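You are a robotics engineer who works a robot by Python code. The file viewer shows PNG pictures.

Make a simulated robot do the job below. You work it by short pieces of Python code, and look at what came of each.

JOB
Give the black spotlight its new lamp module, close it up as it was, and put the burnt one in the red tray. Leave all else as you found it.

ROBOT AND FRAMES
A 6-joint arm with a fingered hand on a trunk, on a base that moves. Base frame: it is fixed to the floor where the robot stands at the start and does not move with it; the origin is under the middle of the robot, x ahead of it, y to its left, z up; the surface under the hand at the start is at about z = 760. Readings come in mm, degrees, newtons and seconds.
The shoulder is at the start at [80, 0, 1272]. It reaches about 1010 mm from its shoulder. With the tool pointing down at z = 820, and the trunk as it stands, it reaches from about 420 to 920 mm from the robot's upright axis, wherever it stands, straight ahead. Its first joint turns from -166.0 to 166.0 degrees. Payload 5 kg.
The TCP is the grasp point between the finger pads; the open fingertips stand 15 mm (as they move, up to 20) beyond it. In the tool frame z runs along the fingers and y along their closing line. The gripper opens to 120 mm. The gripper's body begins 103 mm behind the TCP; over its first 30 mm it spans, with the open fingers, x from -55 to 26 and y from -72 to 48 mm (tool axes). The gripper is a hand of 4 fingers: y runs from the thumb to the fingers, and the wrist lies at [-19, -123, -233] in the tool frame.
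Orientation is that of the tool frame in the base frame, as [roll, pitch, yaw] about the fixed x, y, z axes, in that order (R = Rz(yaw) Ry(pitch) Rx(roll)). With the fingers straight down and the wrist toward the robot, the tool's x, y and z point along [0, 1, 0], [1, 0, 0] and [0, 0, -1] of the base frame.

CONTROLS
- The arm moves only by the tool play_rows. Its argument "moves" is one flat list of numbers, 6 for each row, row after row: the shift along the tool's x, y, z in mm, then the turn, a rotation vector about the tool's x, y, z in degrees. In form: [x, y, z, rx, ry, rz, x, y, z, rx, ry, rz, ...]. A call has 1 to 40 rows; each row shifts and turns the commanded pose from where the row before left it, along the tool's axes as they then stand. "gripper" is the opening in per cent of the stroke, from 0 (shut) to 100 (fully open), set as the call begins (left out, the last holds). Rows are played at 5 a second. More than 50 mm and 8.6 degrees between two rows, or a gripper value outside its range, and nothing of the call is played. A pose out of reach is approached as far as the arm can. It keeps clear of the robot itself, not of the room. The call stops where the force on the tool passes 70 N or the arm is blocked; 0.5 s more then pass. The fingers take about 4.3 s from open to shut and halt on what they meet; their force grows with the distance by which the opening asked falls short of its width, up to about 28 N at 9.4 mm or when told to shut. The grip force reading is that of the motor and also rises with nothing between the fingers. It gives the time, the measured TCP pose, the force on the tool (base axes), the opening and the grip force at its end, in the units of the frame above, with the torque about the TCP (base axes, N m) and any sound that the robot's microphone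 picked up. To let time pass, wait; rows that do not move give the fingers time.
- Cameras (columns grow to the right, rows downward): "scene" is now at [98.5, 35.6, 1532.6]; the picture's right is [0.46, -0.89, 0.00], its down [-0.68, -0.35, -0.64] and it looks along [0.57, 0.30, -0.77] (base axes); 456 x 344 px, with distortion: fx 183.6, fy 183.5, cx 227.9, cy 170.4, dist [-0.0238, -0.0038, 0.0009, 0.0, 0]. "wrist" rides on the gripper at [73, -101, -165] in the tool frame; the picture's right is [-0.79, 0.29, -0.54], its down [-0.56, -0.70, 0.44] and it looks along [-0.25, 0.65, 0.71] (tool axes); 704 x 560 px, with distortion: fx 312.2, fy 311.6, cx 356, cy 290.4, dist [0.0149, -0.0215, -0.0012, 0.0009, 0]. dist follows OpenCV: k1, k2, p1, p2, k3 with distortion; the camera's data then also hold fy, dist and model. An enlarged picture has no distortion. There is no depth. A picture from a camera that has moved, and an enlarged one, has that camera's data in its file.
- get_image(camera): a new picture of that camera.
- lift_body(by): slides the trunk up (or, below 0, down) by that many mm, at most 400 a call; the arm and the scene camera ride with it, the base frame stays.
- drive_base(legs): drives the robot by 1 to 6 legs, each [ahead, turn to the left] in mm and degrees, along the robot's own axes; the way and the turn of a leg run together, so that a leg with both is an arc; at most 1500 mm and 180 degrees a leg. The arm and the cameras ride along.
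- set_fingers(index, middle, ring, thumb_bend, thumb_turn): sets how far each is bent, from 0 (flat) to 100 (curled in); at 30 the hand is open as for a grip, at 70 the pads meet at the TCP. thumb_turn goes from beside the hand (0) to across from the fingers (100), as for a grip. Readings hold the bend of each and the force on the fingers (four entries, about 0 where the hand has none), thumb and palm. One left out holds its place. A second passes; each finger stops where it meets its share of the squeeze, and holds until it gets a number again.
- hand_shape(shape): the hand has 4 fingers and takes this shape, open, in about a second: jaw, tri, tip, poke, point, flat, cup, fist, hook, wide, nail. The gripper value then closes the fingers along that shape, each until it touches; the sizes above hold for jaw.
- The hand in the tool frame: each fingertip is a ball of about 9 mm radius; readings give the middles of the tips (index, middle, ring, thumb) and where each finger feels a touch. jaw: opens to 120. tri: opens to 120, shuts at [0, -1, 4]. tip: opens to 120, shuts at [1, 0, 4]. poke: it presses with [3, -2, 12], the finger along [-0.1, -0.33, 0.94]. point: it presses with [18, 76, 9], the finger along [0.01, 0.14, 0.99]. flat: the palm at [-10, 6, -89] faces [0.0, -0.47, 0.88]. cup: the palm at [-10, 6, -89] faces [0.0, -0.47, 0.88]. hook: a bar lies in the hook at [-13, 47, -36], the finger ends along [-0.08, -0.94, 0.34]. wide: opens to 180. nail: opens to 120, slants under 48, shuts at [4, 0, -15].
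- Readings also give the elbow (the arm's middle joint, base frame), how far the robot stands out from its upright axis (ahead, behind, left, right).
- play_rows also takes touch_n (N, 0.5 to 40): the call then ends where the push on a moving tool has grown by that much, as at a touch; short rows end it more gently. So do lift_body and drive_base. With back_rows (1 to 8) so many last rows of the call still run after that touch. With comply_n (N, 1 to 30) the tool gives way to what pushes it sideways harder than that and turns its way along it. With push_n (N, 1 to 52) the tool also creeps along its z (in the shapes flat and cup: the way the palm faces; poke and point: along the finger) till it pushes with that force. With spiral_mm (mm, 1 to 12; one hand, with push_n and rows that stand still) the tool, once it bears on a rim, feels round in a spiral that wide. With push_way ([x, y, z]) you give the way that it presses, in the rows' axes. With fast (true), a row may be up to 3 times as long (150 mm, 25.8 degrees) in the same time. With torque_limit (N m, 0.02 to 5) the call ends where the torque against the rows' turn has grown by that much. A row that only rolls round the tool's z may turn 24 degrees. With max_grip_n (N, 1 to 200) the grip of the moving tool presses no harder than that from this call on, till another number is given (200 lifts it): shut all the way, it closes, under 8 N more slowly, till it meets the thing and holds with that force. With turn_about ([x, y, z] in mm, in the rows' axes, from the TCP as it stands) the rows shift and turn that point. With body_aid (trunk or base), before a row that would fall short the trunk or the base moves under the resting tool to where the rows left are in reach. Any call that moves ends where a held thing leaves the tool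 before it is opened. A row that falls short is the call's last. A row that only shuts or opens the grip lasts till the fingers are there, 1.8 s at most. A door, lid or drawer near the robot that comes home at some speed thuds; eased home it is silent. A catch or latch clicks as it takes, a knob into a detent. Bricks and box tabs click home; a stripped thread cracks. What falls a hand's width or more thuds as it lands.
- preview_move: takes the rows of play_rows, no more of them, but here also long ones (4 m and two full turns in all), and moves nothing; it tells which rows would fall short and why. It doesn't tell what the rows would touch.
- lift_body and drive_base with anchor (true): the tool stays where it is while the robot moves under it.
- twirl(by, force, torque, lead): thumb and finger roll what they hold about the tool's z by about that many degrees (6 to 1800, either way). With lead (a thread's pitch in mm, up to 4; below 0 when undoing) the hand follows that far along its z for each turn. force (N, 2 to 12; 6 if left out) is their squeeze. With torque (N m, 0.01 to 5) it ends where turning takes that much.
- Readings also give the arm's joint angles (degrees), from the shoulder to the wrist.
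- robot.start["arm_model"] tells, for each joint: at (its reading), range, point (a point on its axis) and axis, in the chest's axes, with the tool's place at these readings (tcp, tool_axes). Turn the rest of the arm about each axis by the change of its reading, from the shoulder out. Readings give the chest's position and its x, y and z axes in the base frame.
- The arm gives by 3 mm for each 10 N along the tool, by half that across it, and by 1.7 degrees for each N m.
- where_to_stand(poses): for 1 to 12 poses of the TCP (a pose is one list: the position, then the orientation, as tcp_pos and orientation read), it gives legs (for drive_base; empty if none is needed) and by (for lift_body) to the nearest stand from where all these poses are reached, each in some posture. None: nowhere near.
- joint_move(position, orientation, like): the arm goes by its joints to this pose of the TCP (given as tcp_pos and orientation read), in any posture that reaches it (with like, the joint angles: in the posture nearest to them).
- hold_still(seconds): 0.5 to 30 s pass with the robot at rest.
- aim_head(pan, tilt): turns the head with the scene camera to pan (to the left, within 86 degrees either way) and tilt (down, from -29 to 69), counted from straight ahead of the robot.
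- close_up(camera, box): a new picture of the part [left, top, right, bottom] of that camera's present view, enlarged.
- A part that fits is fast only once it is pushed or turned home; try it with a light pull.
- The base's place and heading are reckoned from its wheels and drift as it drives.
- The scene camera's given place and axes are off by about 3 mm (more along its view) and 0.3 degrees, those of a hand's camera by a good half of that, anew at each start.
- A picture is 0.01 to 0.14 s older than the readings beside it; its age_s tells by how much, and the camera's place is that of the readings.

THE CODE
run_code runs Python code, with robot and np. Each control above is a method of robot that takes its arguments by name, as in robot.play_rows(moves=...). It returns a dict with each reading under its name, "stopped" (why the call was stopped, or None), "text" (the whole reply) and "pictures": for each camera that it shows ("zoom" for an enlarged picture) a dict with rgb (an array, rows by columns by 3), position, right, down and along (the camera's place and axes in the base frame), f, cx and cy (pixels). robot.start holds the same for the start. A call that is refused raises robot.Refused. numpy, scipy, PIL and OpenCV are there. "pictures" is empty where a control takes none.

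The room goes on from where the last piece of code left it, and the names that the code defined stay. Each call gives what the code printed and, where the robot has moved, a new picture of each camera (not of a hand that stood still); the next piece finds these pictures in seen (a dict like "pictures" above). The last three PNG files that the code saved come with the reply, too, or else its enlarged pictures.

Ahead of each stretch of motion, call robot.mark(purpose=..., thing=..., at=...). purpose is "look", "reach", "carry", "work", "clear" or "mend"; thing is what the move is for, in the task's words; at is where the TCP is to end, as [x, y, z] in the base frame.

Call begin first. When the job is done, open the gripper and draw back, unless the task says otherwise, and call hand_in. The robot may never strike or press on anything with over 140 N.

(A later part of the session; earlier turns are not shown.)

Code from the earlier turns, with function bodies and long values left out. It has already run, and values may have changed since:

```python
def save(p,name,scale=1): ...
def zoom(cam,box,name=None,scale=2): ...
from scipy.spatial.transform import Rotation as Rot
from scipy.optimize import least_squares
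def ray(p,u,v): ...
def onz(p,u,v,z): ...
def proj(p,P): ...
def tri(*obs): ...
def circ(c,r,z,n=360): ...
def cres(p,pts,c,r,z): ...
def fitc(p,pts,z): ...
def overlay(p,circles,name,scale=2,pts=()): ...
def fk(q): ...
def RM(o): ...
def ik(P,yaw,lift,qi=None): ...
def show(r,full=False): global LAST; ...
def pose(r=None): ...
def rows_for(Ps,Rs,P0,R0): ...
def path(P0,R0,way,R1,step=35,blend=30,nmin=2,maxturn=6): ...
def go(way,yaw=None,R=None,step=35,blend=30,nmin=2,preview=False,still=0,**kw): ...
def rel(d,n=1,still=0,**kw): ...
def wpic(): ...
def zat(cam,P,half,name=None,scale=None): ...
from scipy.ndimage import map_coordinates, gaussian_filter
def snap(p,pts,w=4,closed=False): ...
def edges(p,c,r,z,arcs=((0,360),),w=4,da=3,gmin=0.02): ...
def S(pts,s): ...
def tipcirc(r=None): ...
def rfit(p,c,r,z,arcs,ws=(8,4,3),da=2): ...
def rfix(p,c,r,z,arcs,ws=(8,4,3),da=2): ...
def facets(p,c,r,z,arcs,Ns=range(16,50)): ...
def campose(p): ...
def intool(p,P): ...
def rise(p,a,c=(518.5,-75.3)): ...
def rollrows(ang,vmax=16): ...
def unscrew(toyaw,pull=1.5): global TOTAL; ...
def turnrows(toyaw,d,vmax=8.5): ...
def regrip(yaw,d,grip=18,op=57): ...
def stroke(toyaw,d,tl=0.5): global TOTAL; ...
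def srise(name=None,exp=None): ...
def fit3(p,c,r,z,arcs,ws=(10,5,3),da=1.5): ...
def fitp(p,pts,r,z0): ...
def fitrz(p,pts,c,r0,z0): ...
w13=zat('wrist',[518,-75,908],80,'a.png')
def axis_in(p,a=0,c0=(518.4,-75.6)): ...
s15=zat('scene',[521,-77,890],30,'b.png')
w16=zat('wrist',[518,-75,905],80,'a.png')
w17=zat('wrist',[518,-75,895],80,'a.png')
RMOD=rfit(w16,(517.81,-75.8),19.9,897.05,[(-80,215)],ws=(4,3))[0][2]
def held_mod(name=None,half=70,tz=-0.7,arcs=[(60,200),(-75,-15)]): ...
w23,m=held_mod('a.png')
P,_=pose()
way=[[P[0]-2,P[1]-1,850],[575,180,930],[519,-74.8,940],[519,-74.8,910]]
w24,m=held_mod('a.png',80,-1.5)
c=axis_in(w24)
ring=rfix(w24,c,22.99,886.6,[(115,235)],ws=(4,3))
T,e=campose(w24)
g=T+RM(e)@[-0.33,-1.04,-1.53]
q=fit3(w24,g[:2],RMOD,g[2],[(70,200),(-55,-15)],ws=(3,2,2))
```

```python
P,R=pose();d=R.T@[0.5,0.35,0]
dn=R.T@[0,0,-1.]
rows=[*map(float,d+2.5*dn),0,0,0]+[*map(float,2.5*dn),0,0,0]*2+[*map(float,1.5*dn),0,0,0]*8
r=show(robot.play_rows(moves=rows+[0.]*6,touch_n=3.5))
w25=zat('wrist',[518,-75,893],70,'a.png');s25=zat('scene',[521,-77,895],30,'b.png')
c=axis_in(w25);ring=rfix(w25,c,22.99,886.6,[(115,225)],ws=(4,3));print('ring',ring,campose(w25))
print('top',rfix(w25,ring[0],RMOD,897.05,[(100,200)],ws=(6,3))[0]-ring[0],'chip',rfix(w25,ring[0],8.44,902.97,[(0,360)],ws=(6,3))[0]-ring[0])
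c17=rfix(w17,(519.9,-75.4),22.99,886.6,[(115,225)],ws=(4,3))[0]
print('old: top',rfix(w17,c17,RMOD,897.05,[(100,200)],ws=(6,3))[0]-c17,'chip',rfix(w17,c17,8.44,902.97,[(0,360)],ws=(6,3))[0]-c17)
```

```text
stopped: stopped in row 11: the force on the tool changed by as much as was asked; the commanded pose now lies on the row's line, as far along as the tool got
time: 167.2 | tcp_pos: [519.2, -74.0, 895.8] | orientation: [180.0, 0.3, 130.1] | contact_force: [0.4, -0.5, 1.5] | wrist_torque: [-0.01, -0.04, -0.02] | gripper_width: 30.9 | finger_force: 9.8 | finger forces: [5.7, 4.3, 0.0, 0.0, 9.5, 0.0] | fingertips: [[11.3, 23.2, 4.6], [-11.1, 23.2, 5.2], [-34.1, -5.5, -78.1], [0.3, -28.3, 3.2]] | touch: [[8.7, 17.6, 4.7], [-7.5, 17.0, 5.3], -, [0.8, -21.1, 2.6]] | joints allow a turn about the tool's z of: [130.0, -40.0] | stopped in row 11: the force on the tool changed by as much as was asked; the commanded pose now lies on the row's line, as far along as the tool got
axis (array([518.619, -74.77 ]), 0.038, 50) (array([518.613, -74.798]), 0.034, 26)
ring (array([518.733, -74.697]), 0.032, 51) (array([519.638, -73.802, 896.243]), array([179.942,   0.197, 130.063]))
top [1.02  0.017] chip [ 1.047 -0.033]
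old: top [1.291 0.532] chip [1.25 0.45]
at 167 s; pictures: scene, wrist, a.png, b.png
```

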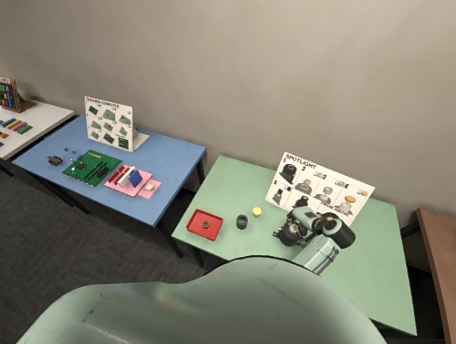

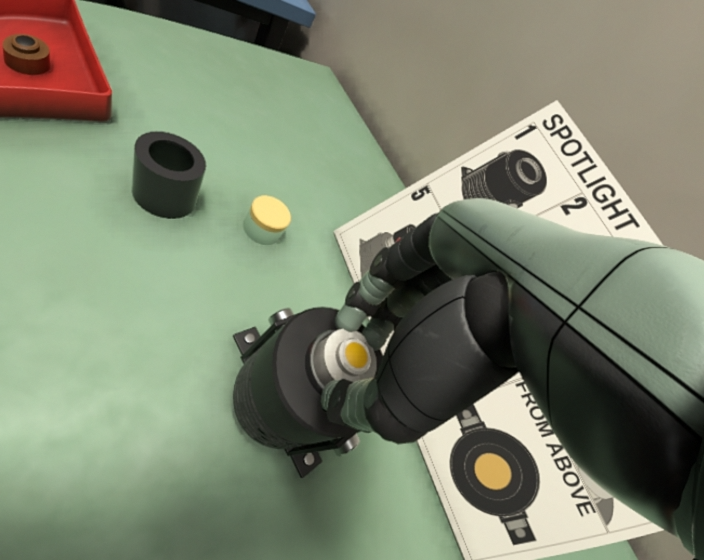

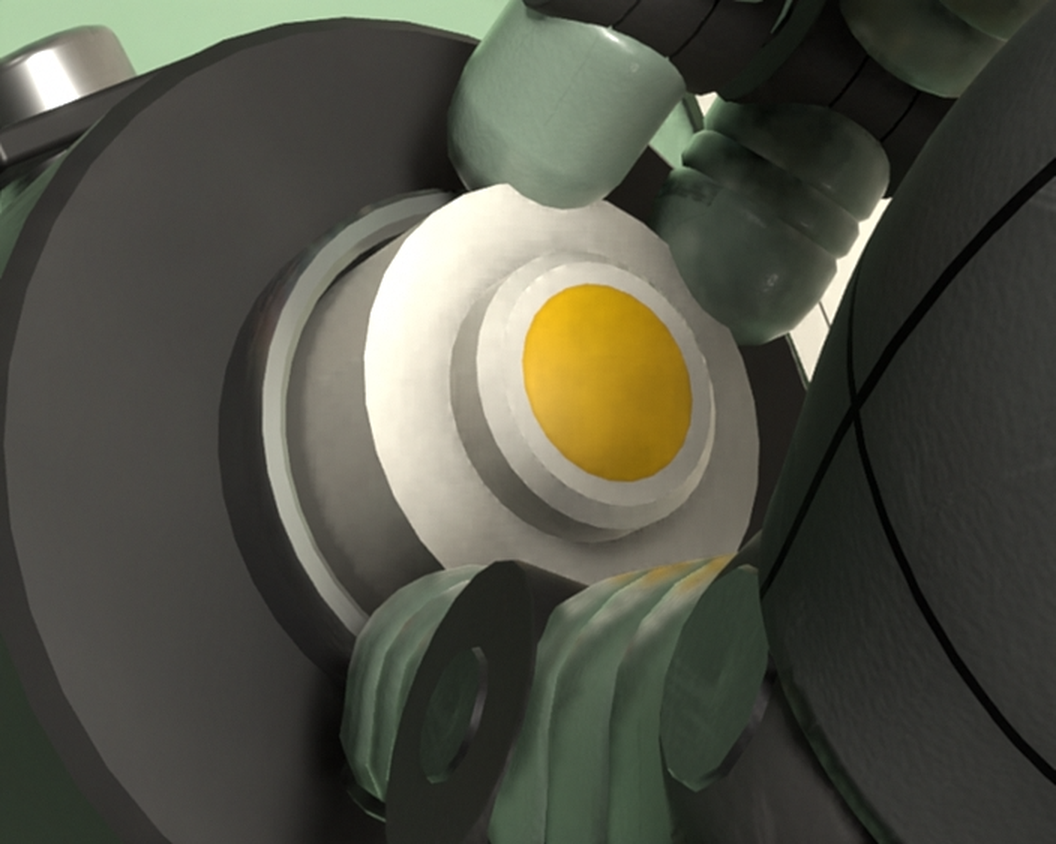

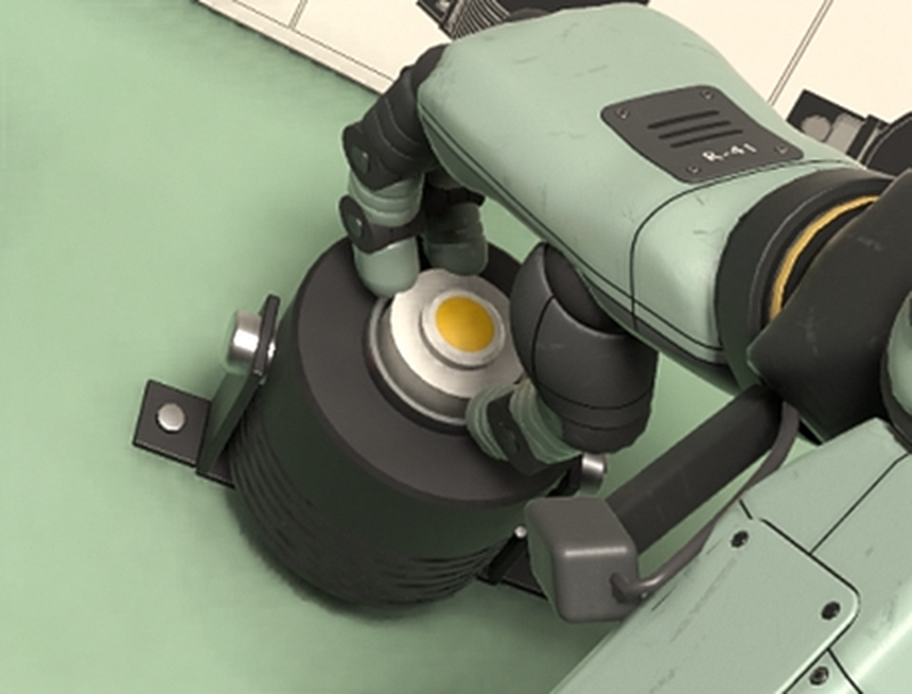

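```python
robot.mark(purpose='clear',thing='new lamp module',at=[519,-74,945])
r=show(robot.play_rows(moves=[0.]*6,gripper=52))
w26=zat('wrist',[518,-75,893],80,'a.png');s26=zat('scene',[521,-77,895],30,'b.png')
def modcheck(p,c0):
    ring=rfix(p,c0,22.99,886.6,[(100,215)],ws=(3,3))[0]
    top=fit3(p,ring,RMOD,897.05,[(-50,200)],ws=(8,4,3))[0];hz=fit3(p,c0,44.55,878,[(85,112),(140,215),(-25,5)],ws=(3,3))[0]
    print('ring',ring,'top3',top,'hous3',hz,'top-ring',rfix(p,ring,RMOD,897.05,[(-50,200)],ws=(8,4,3))[0]-ring,'chip-ring',rfix(p,ring,8.44,902.97,[(0,360)],ws=(8,4,3))[0]-ring)
modcheck(w26,axis_in(w26));modcheck(w16,(517.81,-75.66))
```

```text
stopped: None
time: 168.9 | tcp_pos: [519.3, -74.1, 895.4] | orientation: [180.0, 0.3, 130.1] | contact_force: [-0.5, 0.3, 0.1] | mean force: [0.13, 0.08, 0.55] | wrist_torque: [0.02, -0.01, 0.0] | gripper_width: 61.5 | finger_force: 0.1 | finger forces: [0.0, 0.0, 0.0, 0.0, 0.0, 0.0] | fingertips: [[11.7, 40.7, 4.9], [-10.8, 39.6, 4.9], [-33.0, -8.3, -66.1], [0.6, -42.9, 3.9]] | joints allow a turn about the tool's z of: [130.0, -40.0]
axis (array([518.72 , -74.843]), 0.038, 55) (array([518.696, -74.865]), 0.043, 50)
ring [518.827 -74.791] top3 [519.55  -74.885 897.442] hous3 [518.501 -74.94  878.513] top-ring [ 1.037 -0.028] chip-ring [ 1.012 -0.126]
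ring [517.876 -75.562] top3 [517.798 -75.847 897.056] hous3 [518.178 -75.502 876.97 ] top-ring [-0.073 -0.291] chip-ring [-0.084 -0.297]
at 169 s; pictures: scene, wrist, a.png, b.png
```

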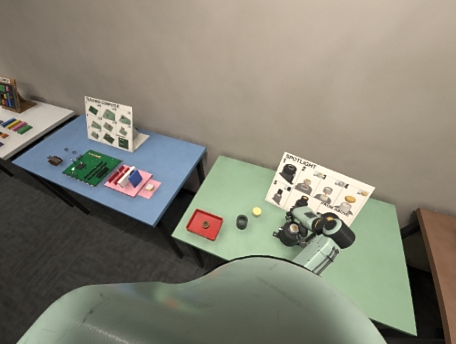

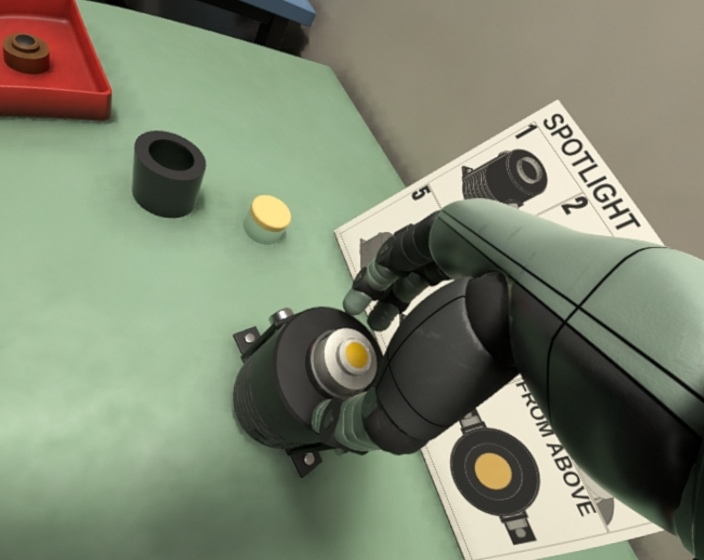

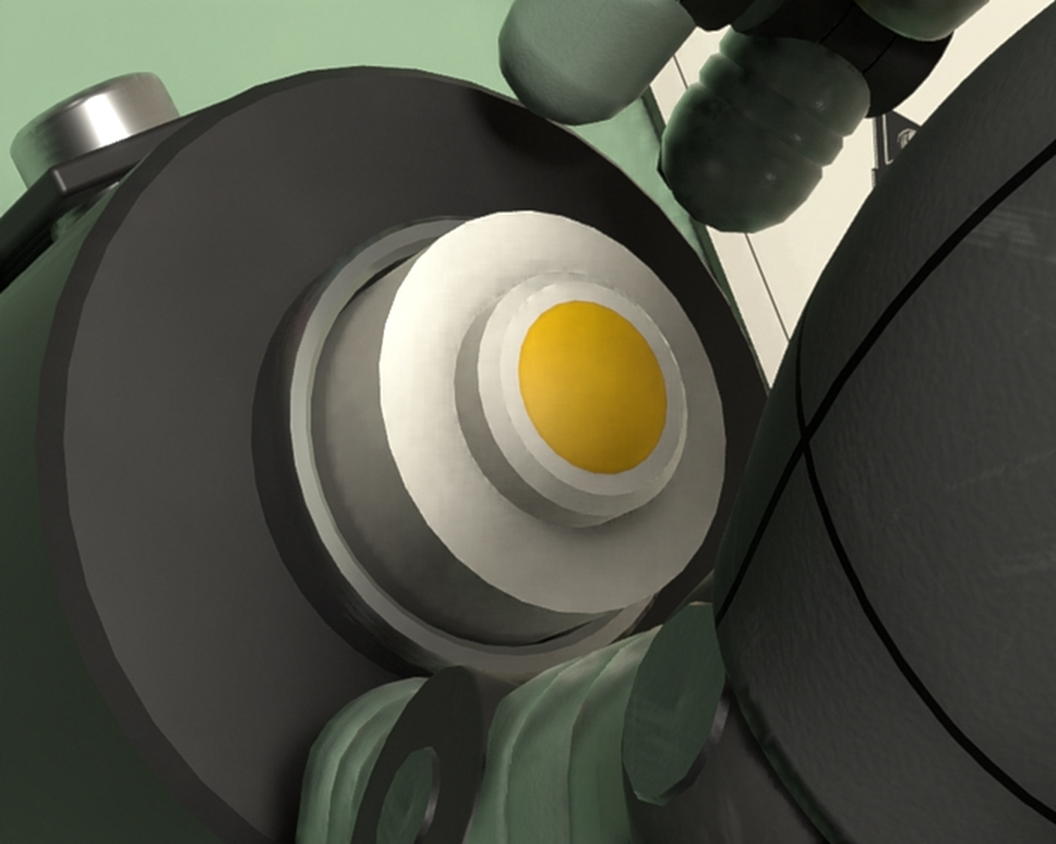

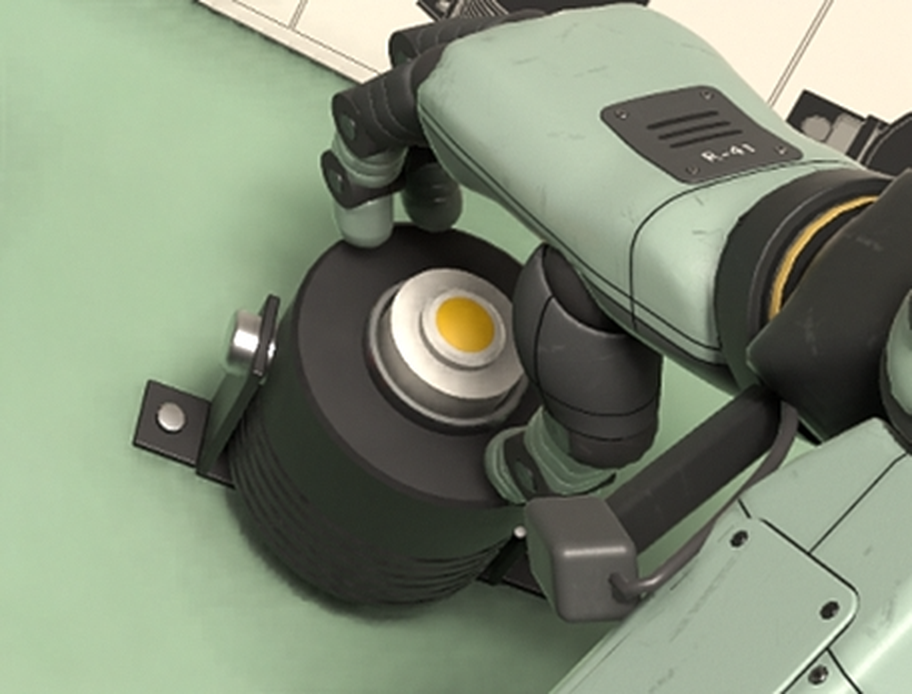

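```python
robot.mark(purpose='reach',thing='reflector with the lens on it',at=[575,114,783])
P,_=pose()
r=go([[P[0],P[1],950],[548,25,950],[575,114.3,890],[575,114.3,822]],blend=[26,45,50],step=36,still=2)
w27=zat('wrist',[575,114,785],70,'a.png');s27=zat('scene',[521,-77,890],30,'b.png')
print(campose(w27))
for nm,p in (('old',s15),('new',s27)):
    h=rfix(p,(522.8,-76.1),44.55,878,[(-100,60)],ws=(4,2,2),da=1)[0]
    print(nm,h,'top',rfix(p,h,RMOD,897.05,[(-90,70),(110,230)],ws=(4,2,2),da=1)[0]-h,'chip',rfix(p,h,8.44,902.97,[(0,360)],ws=(3,2,2),da=2)[0]-h)
```

```text
stopped: None
time: 171.8 | tcp_pos: [576.2, 114.3, 823.2] | orientation: [179.8, -0.1, 130.1] | contact_force: [0.6, -0.7, 0.0] | mean force: [0.41, -0.29, -0.2] | wrist_torque: [-0.02, -0.01, 0.0] | gripper_width: 61.5 | finger_force: 0.0 | finger forces: [0.1, 0.0, 0.0, 0.0, 0.1, 0.1] | fingertips: [[11.7, 40.7, 4.9], [-10.8, 39.6, 4.9], [-33.4, -7.6, -65.6], [-0.3, -40.7, 4.4]] | joints allow a turn about the tool's z of: [140.0, -120.0]
(array([576.004, 111.544, 823.076]), array([179.963,  -0.062, 130.12 ]))
old [523.104 -76.418] top [-0.235 -0.348] chip [-0.282 -0.274]
new [523.032 -76.455] top [ 0.892 -0.106] chip [ 0.71  -0.065]
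at 172 s; pictures: scene, wrist, a.png, b.png
```

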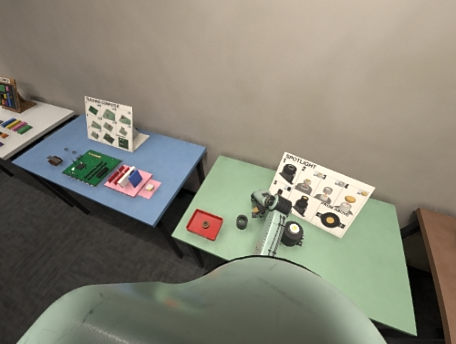

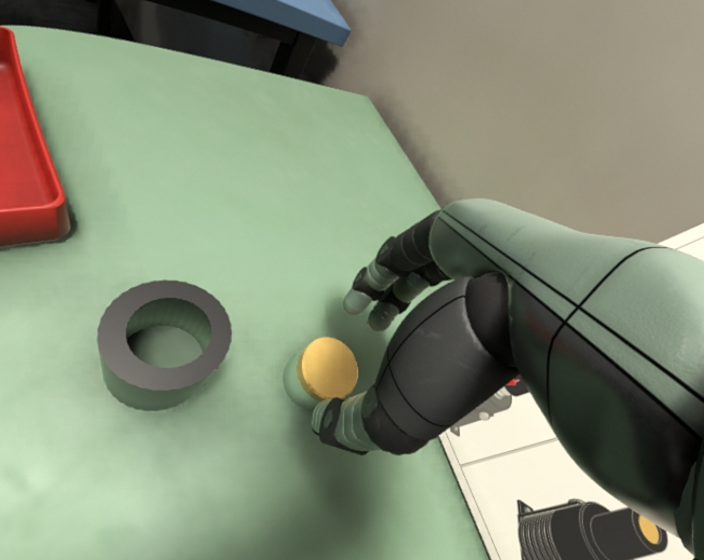

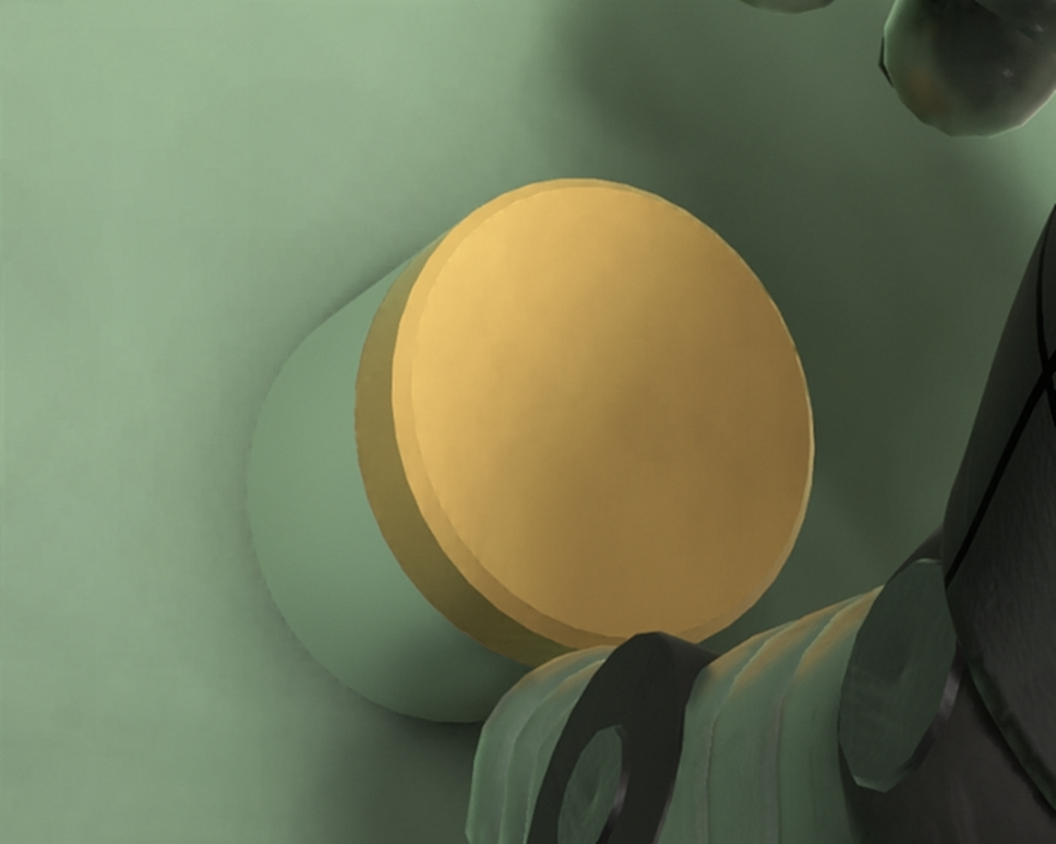

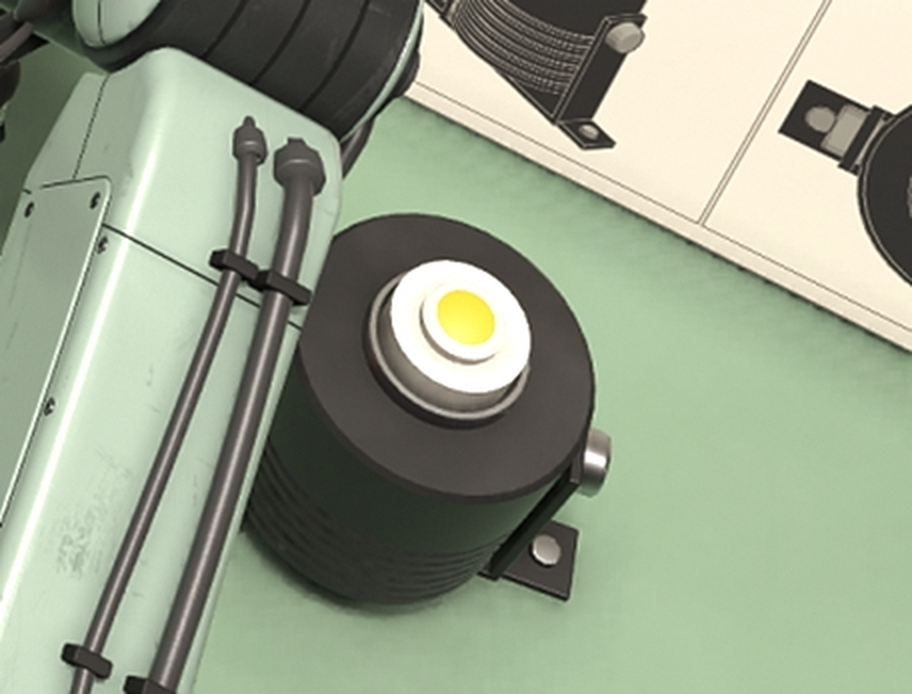

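```python
le=snap(w27,S([(392,385),(403,305),(440,238),(500,194),(575,178),(404,465),(445,550),(510,615),(590,645),(810,400),(812,470),(785,560),(735,620)],1.5),3)
q=fitp(w27,le,22.3,798);print(q);d=intool(w27,q[0]);print(d)
le13=snap(w13,S([(462,320),(472,245),(505,185),(560,148),(620,137),(475,410),(515,495),(570,555),(605,578)],1.5),3);q13=fitp(w13,le13,22.3,931);print(q13,intool(w13,q13[0]))
mv=d-np.array([-0.5,-0.3,-15.3]);print(mv)
r=show(robot.play_rows(moves=[float(mv[0]/2),float(mv[1]/2),float(mv[2]/4),0,0,0]*2+[0,0,float(mv[2]/4),0,0,0]*2,touch_n=3))
r=show(robot.play_rows(moves=[0.]*6*3,gripper=0,max_grip_n=10));print(tipcirc())
w28=zat('wrist',[575,114,780],80,'a.png')
```

```text
(array([575.847, 111.474, 798.118]), 0.29)
[ 0.022 -0.181 24.958]
(array([519.098, -76.656, 931.535]), 0.36) [ -0.674  -0.274 -16.094]
[ 0.522  0.119 40.258]
stopped: None
time: 173.9 | tcp_pos: [574.7, 114.8, 783.7] | orientation: [179.8, -0.1, 130.1] | contact_force: [-0.8, 0.3, 0.7] | wrist_torque: [0.01, -0.01, 0.04] | gripper_width: 61.5 | finger_force: 0.0 | finger forces: [0.0, 0.0, 0.0, 0.1, 0.1, 0.1] | fingertips: [[11.7, 40.7, 4.9], [-10.8, 39.6, 4.9], [-33.4, -7.6, -65.6], [-0.3, -40.7, 4.4]] | joints allow a turn about the tool's z of: [190.0, -140.0]
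stopped: None
time: 176.2 | tcp_pos: [574.5, 114.8, 783.6] | orientation: [179.8, -0.1, 130.1] | contact_force: [-0.5, 0.2, -0.2] | mean force: [0.04, 0.0, 0.28] | wrist_torque: [0.07, 0.0, -0.01] | gripper_width: 35.1 | finger_force: 8.3 | finger forces: [5.6, 2.5, 0.0, 0.0, 7.9, 0.1] | fingertips: [[11.6, 24.4, 5.1], [-11.5, 23.6, 5.2], [-32.8, -6.3, -74.9], [0.5, -33.1, 3.6]] | touch: [[10.7, 17.7, 4.7], [-9.0, 17.2, 4.9], -, [1.3, -24.2, 4.1]] | joints allow a turn about the tool's z of: [190.0, -140.0]
(array([ 0.998, -3.375, 29.729]), array([571.283, 113.406, 778.957]))
at 176 s; pictures: scene, wrist, a.png
```

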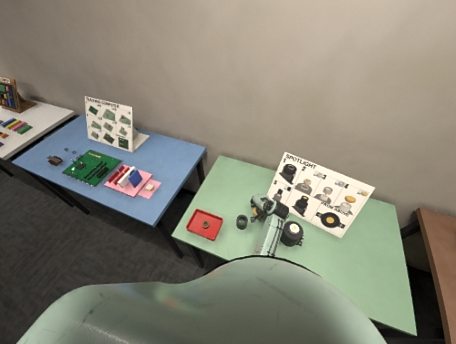

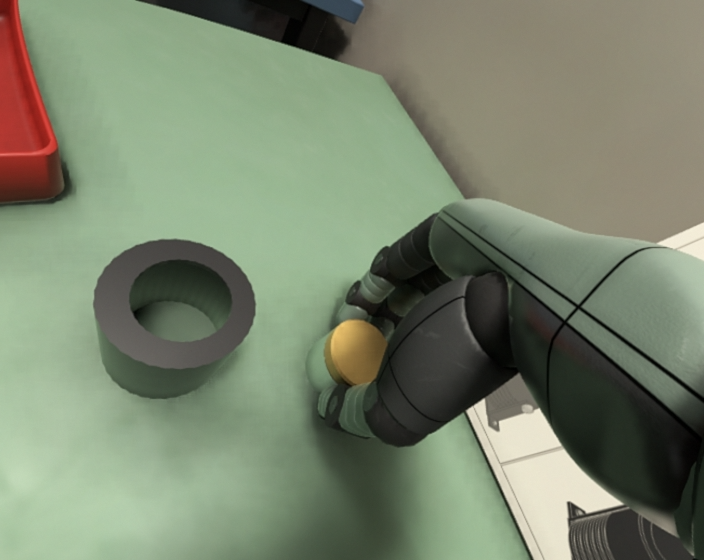

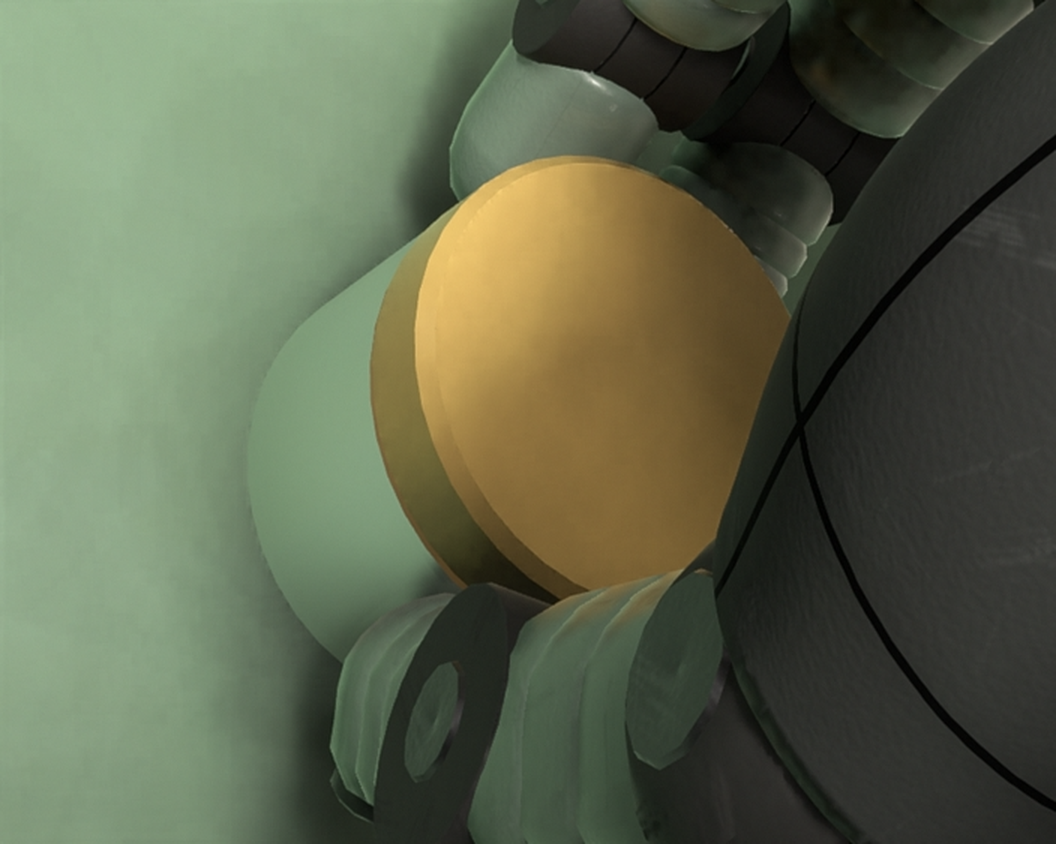

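```python
robot.mark(purpose='carry',thing='reflector with the lens on it',at=[521,-74.3,917])
P,_=pose()
r=go([[P[0],P[1],890],[548,25,955],[521,-74.3,955],[521,-74.3,932]],blend=[50,45,22],step=32,still=2)
w29=zat('wrist',[518,-75,912],80,'a.png');s29=zat('scene',[521,-77,905],30,'b.png')
c=axis_in(w29);print(campose(w29),tipcirc())
```

```text
stopped: None
time: 179.6 | tcp_pos: [522.5, -73.9, 932.8] | orientation: [-180.0, -0.1, 130.0] | contact_force: [-0.3, 0.4, 0.3] | mean force: [0.04, -0.23, -0.47] | wrist_torque: [0.01, -0.04, 0.02] | gripper_width: 35.4 | finger_force: 10.1 | finger forces: [6.5, 3.0, 0.1, 0.1, 9.6, 0.0] | fingertips: [[11.8, 23.6, 4.9], [-12.4, 24.2, 3.8], [-33.0, -5.0, -77.6], [-0.4, -31.9, 2.8]] | touch: [[9.2, 17.4, 4.8], [-9.4, 17.0, 4.8], -, [0.9, -25.2, 3.2]] | joints allow a turn about the tool's z of: [120.0, -30.0]
axis (array([518.363, -75.768]), 0.02, 54) (array([518.35 , -75.787]), 0.037, 47)
(array([521.933, -74.296, 932.615]), array([-179.956,   -0.072,  130.018])) (array([-0.959, -2.686, 29.219]), array([521.054, -76.356, 928.965]))
at 180 s; pictures: scene, wrist, a.png, b.png
```

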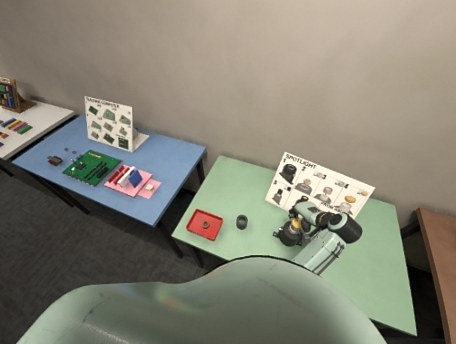

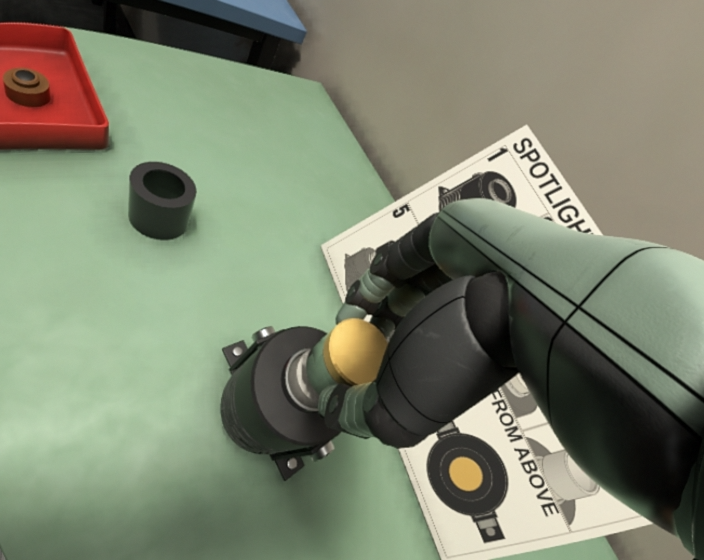

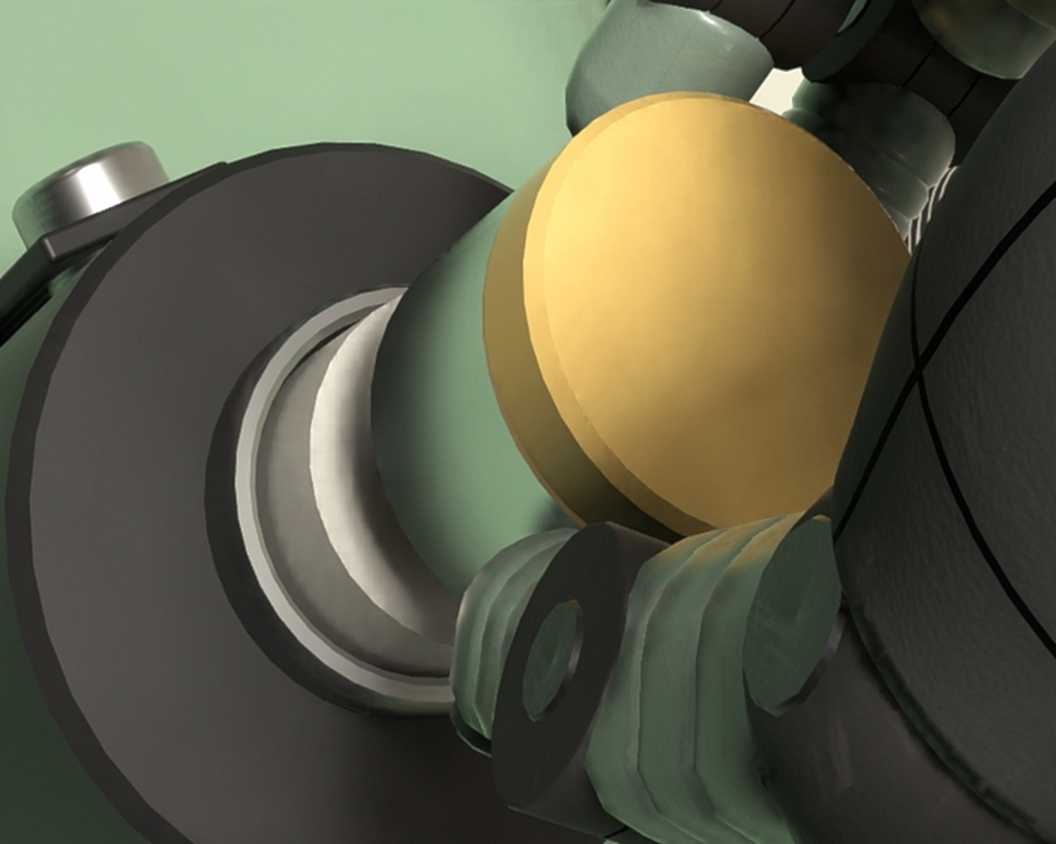

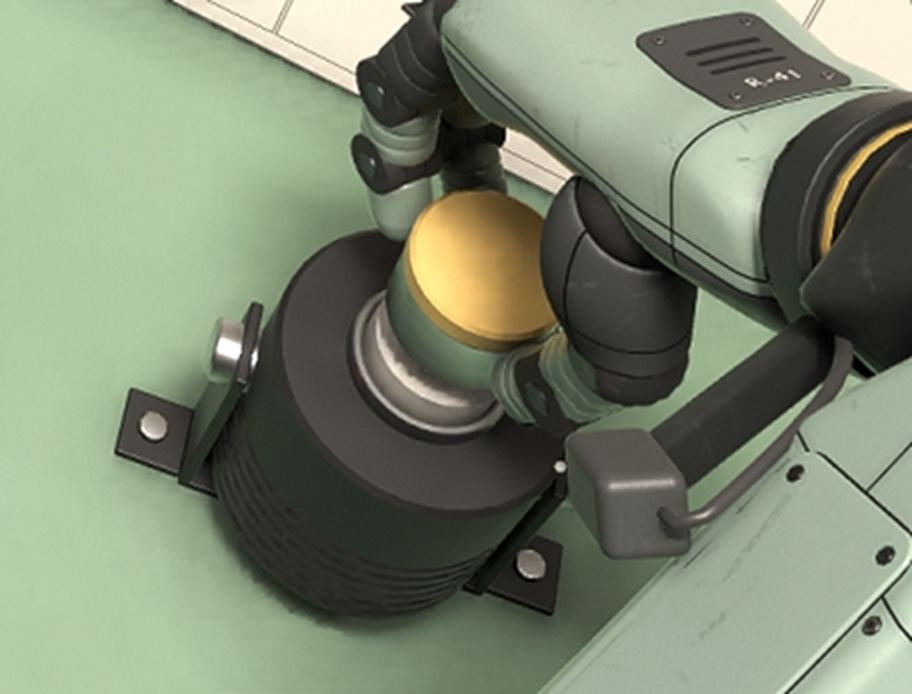

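```python
T,e=campose(w29)
le=snap(w29,S([(523,270),(534,200),(568,142),(620,104),(685,92),(535,360),(577,445),(635,510),(672,536)],1.5),3);q=fitp(w29,le,22.3,948);print(q,intool(w29,q[0]))
qa=fit3(w29,q[0][:2],22.3,q[0][2],[(70,235)],ws=(3,2));qb=fit3(w13,q13[0][:2],22.3,q13[0][2],[(70,235)],ws=(3,2));print(qa,intool(w29,qa[0]),qb,intool(w13,qb[0]))
ring=rfix(w29,c,22.99,886.6,[(115,235)],ws=(3,3))[0];mod=rfix(w29,ring+[1,0],RMOD,897.05,[(135,235)],ws=(4,3))[0]
print('ring',ring,'module-ring',mod-ring)
for dz in (18.0,18.8,19.5):
    b=rfix(w29,q[0][:2],22.3,T[2]-dz,[(130,222)],ws=(8,4,3));print(dz,b,b[0]-ring)
h=rfix(s29,(522.8,-76.1),42.7,880,[(100,220)],ws=(2,2,2),da=1)[0]
print('scene',rfix(s29,h+[1.5,0],22.3,T[2]-18.8,[(110,210)],ws=(4,2,2),da=1)[0]-h)
```

```text
(array([522.558, -74.689, 944.061]), 0.09) [ -0.688   0.218 -11.447]
(array([522.897, -74.626, 943.533]), 0.038, 108) [ -0.858   0.518 -10.92 ] (array([519.2  , -76.718, 931.439]), 0.019, 102) [ -0.788  -0.236 -15.998]
ring [518.489 -75.772] module-ring [ 0.935 -0.09 ]
18.0 (array([523.135, -74.374]), 0.14, 16) [4.646 1.399]
18.8 (array([522.858, -74.595]), 0.114, 22) [4.369 1.178]
19.5 (array([523.397, -74.048]), 0.183, 20) [4.908 1.725]
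scene [ 2.629 -0.558]
at 180 s; pictures: none, as the robot has not moved
```

```python
def reflfit(p,g=(0,-1.5),zt=-15.3):
    T,e=campose(p);R=RM(e);out={}
    for nm,(r_,dz,arcs) in dict(edge=(22.3,0,[(100,225)]),far=(21.0,1.4,[(10,45)]),lb=(22.3,8.0,[(130,222)]),bot=(22.3,34.0,[(130,222)])).items():
        G=T+R@[g[0],g[1],zt+dz]
        if nm=='far': continue
        a=rfix(p,G[:2],r_,G[2],arcs,ws=(7,4,3));out[nm]=np.r_[a[0],G[2]];print('  ',nm,a,intool(p,out[nm]))
    return out
for nm,p,g,zt in (('w13',w13,(-0.7,-0.3),-16),('w28',w28,(0,-2),-15.3),('w29',w29,(0,-1.7),-15.3)):
    print(nm,campose(p)[1]);o=reflfit(p,g,zt)
overlay(w29,[(o['edge'][:2],22.3,o['edge'][2]),(o['bot'][:2],22.3,o['bot'][2]),(ring,22.99,886.6)],'a.png',1.5)
print(o['bot'][:2]-ring)
```

```text
w13 [179.913  -0.08  130.066]
   edge (array([519.195, -76.72 ]), 0.02, 60) [ -0.786  -0.241 -16.   ]
   lb (array([519.22 , -76.705]), 0.026, 44) [-0.802 -0.224 -8.   ]
   bot (array([519.159, -76.692]), 0.026, 45) [-0.788 -0.302 18.   ]
w28 [180.     -0.043 130.119]
   edge (array([573.292, 112.851]), 0.027, 61) [ -0.469  -2.187 -15.3  ]
   lb (array([572.938, 112.529]), 0.019, 37) [-0.494 -2.665 -7.3  ]
   bot (array([573.064, 112.378]), 0.038, 43) [-0.71  -2.666 18.699]
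w29 [-179.956   -0.072  130.018]
   edge (array([520.088, -75.063]), 0.11, 60) [  0.618  -1.918 -15.299]
   lb (array([519.903, -75.645]), 0.049, 39) [ 0.281 -2.427 -7.299]
   bot (array([520.723, -76.782]), 0.06, 44) [-1.149 -2.512 18.699]
[ 2.234 -1.01 ]
at 180 s; pictures: a.png
```

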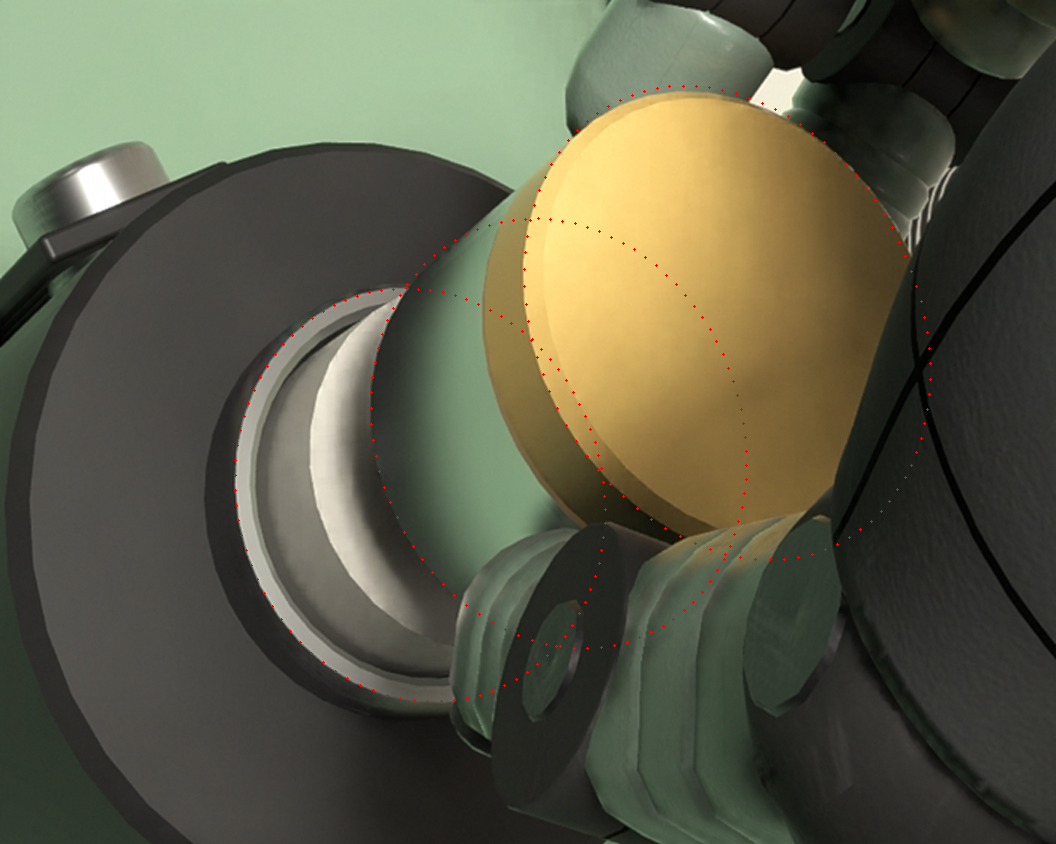

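```python
def fitbody(p,sets,x0,zprior=None,wz=1.0):
    "sets: (edge pts, radius, offset in body frame (tool-like axes)); returns origin in tool, rotvec xy"
    T,e=campose(p);R=RM(e);o=R.T@(p['position']-T)
    Ds=[np.array([R.T@ray(p,u,v)[1] for u,v in s[0]]) for s in sets]
    def f(x):
        B=Rot.from_rotvec([x[3],x[4],0],degrees=True).as_matrix();out=[]
        for D,(_,r_,off) in zip(Ds,sets):
            ob=B.T@(o-x[:3])-off;Db=D@B;X=ob+Db*(-ob[2]/Db[:,2])[:,None];out.append(np.hypot(X[:,0],X[:,1])-r_)
        if zprior is not None: out.append([(x[2]-zprior)*wz])
        return np.concatenate(out)
    s=least_squares(f,x0,loss='soft_l1',f_scale=.1);return s.x,round(float(np.median(np.abs(s.fun))),3)
import io,contextlib
def reflpose(p,g,zt,loff=(0.1,0.48)):
    with contextlib.redirect_stdout(io.StringIO()): o=reflfit(p,g,zt)
    sets=[(edges(p,o['edge'][:2],22.3,o['edge'][2],[(75,228)],w=5,da=2),22.3,np.array([*loff,-34.])),(edges(p,o['lb'][:2],22.3,o['lb'][2],[(130,222)],w=3,da=2),22.3,np.array([0,0,-26.])),(edges(p,o['bot'][:2],22.3,o['bot'][2],[(128,222)],w=3,da=2),22.3,np.zeros(3))]
    return fitbody(p,sets,[*g,zt+34,0,0],zt+34,1.0),fitbody(p,sets,[*g,zt+34,0,0])
print(reflpose(w13,(-0.7,-0.3),-16,(0,0)));print(reflpose(w28,(0,-2),-15.3));X=reflpose(w29,(0,-1.7),-15.3);print(X)
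```

```text
((array([-0.763, -0.309, 17.977,  0.094,  0.018]), 0.023), (array([-0.735, -0.372, 17.851,  0.081, -0.001]), 0.024))
((array([-0.876, -2.535, 19.092,  0.095, -0.271]), 0.043), (array([-0.999, -2.277, 19.639,  0.163, -0.201]), 0.034))
((array([-1.635, -2.552, 18.8  ,  0.497, -2.952]), 0.033), (array([-1.71 , -2.391, 19.128,  0.528, -2.914]), 0.033))
at 180 s; pictures: none, as the robot has not moved
```

```python
def align_rows(p,x,target,n=3):
    T,e=campose(p);R=RM(e);B=Rot.from_rotvec([x[3],x[4],0],degrees=True).as_matrix()
    a=R@B[:,2];w=np.cross(a,[0,0,-1.]);C=T+R@x[:3];Ps=[];Rs=[]
    for i in range(1,n+1):
        u=i/n;Ri=Rot.from_rotvec(w*u).as_matrix()@R;Ps.append(C+(np.array(target)-C)*u-Ri@x[:3]);Rs.append(Ri)
    print('shift',np.array(target)-C,'tilt',np.degrees(w));return rows_for(Ps,Rs,T,R)
x=np.array([-1.65,-2.5,18.9,0.45,-2.85])
r=show(robot.play_rows(moves=align_rows(w29,x,[ring[0]+.55,ring[1]-.05,906.5])+[0.]*12,touch_n=3))
w30=zat('wrist',[518,-75,908],80,'a.png');s30=zat('scene',[521,-77,905],30,'b.png')
def track(p,x,circs,zp=None,wz=1.0,ws=(6,3)):
    T,e=campose(p);R=RM(e);x=np.array(x,float);im=gaussian_filter(np.sqrt(np.asarray(p['rgb'],float)),(1,1,0))
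    for w in ws:
        B=Rot.from_rotvec([x[3],x[4],0],degrees=True).as_matrix();sets=[]
        for r_,off,arcs in circs:
            E=[]
            for a0,a1 in arcs:
                for ab in np.arange(a0,a1,2):
                    f=lambda a:proj(p,T+R@(x[:3]+B@(np.array(off)+[r_*np.cos(np.radians(130-a)),r_*np.sin(np.radians(130-a)),0])))[0]
                    q=f(ab);tg=f(ab+.5)-q;n=np.array([tg[1],-tg[0]])/np.linalg.norm(tg);t=np.arange(-w,w+.01,.25);Lp=q+t[:,None]*n
                    pr=np.array([map_coordinates(im[...,k],[Lp[:,1],Lp[:,0]],order=1) for k in range(3)])
                    g=gaussian_filter(np.linalg.norm(np.gradient(pr,axis=1),axis=0),2);i=np.argmax(g)
                    if g[i]>.02 and 0<i<len(t)-1: E.append(Lp[i])
            sets.append((np.array(E),r_,np.array(off,float)))
        x,res=fitbody(p,sets,x,zp,wz)
    B=Rot.from_rotvec([x[3],x[4],0],degrees=True).as_matrix()
    print('body',x,res,[len(s[0]) for s in sets],'lean deg (top toward x,y)',np.degrees(-(R@B[:,2])[:2]))
    return x,T+R@x[:3]
RC=[(22.3,(0.1,0.48,-34),[(75,228)]),(22.3,(0,0,-26),[(130,222)]),(22.3,(0,0,0),[(128,222)])]
x,C=track(w30,x,RC,18.9)
c=axis_in(w30);ring=rfix(w30,c,22.99,886.6,[(115,235)],ws=(3,3))[0];mod=rfix(w30,ring+[1,0],RMOD,897.05,[(150,225)],ws=(3,3))[0]
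print('refl-ring',C[:2]-ring,C[2],'module-ring',mod-ring)
```

```text
shift [-2.015  1.336 -7.214] tilt [2.444 1.408 0.   ]
stopped: None
time: 180.8 | tcp_pos: [518.5, -72.6, 925.1] | orientation: [179.9, -2.8, 130.0] | contact_force: [-0.1, -0.1, -0.9] | mean force: [-0.18, 0.16, -0.54] | wrist_torque: [-0.02, 0.01, -0.03] | gripper_width: 35.3 | finger_force: 9.5 | finger forces: [6.6, 3.0, 0.0, 0.0, 9.6, 0.0] | fingertips: [[11.8, 23.6, 4.9], [-12.4, 24.2, 3.8], [-33.0, -5.0, -77.6], [-0.4, -31.9, 2.8]] | touch: [[9.0, 18.0, 5.2], [-9.6, 16.6, 4.6], -, [0.4, -25.2, 4.0]] | joints allow a turn about the tool's z of: [120.0, -30.0]
body [-1.721 -2.722 18.792  0.785 -2.718] 0.042 [76, 37, 44] lean deg (top toward x,y) [0.617 0.385]
axis (array([518.718, -75.935]), 0.029, 53) (array([518.695, -76.006]), 0.045, 48)
refl-ring [-1.091 -0.203] 905.6952371233679 module-ring [0.831 0.103]
at 181 s; pictures: scene, wrist, a.png, b.png
```

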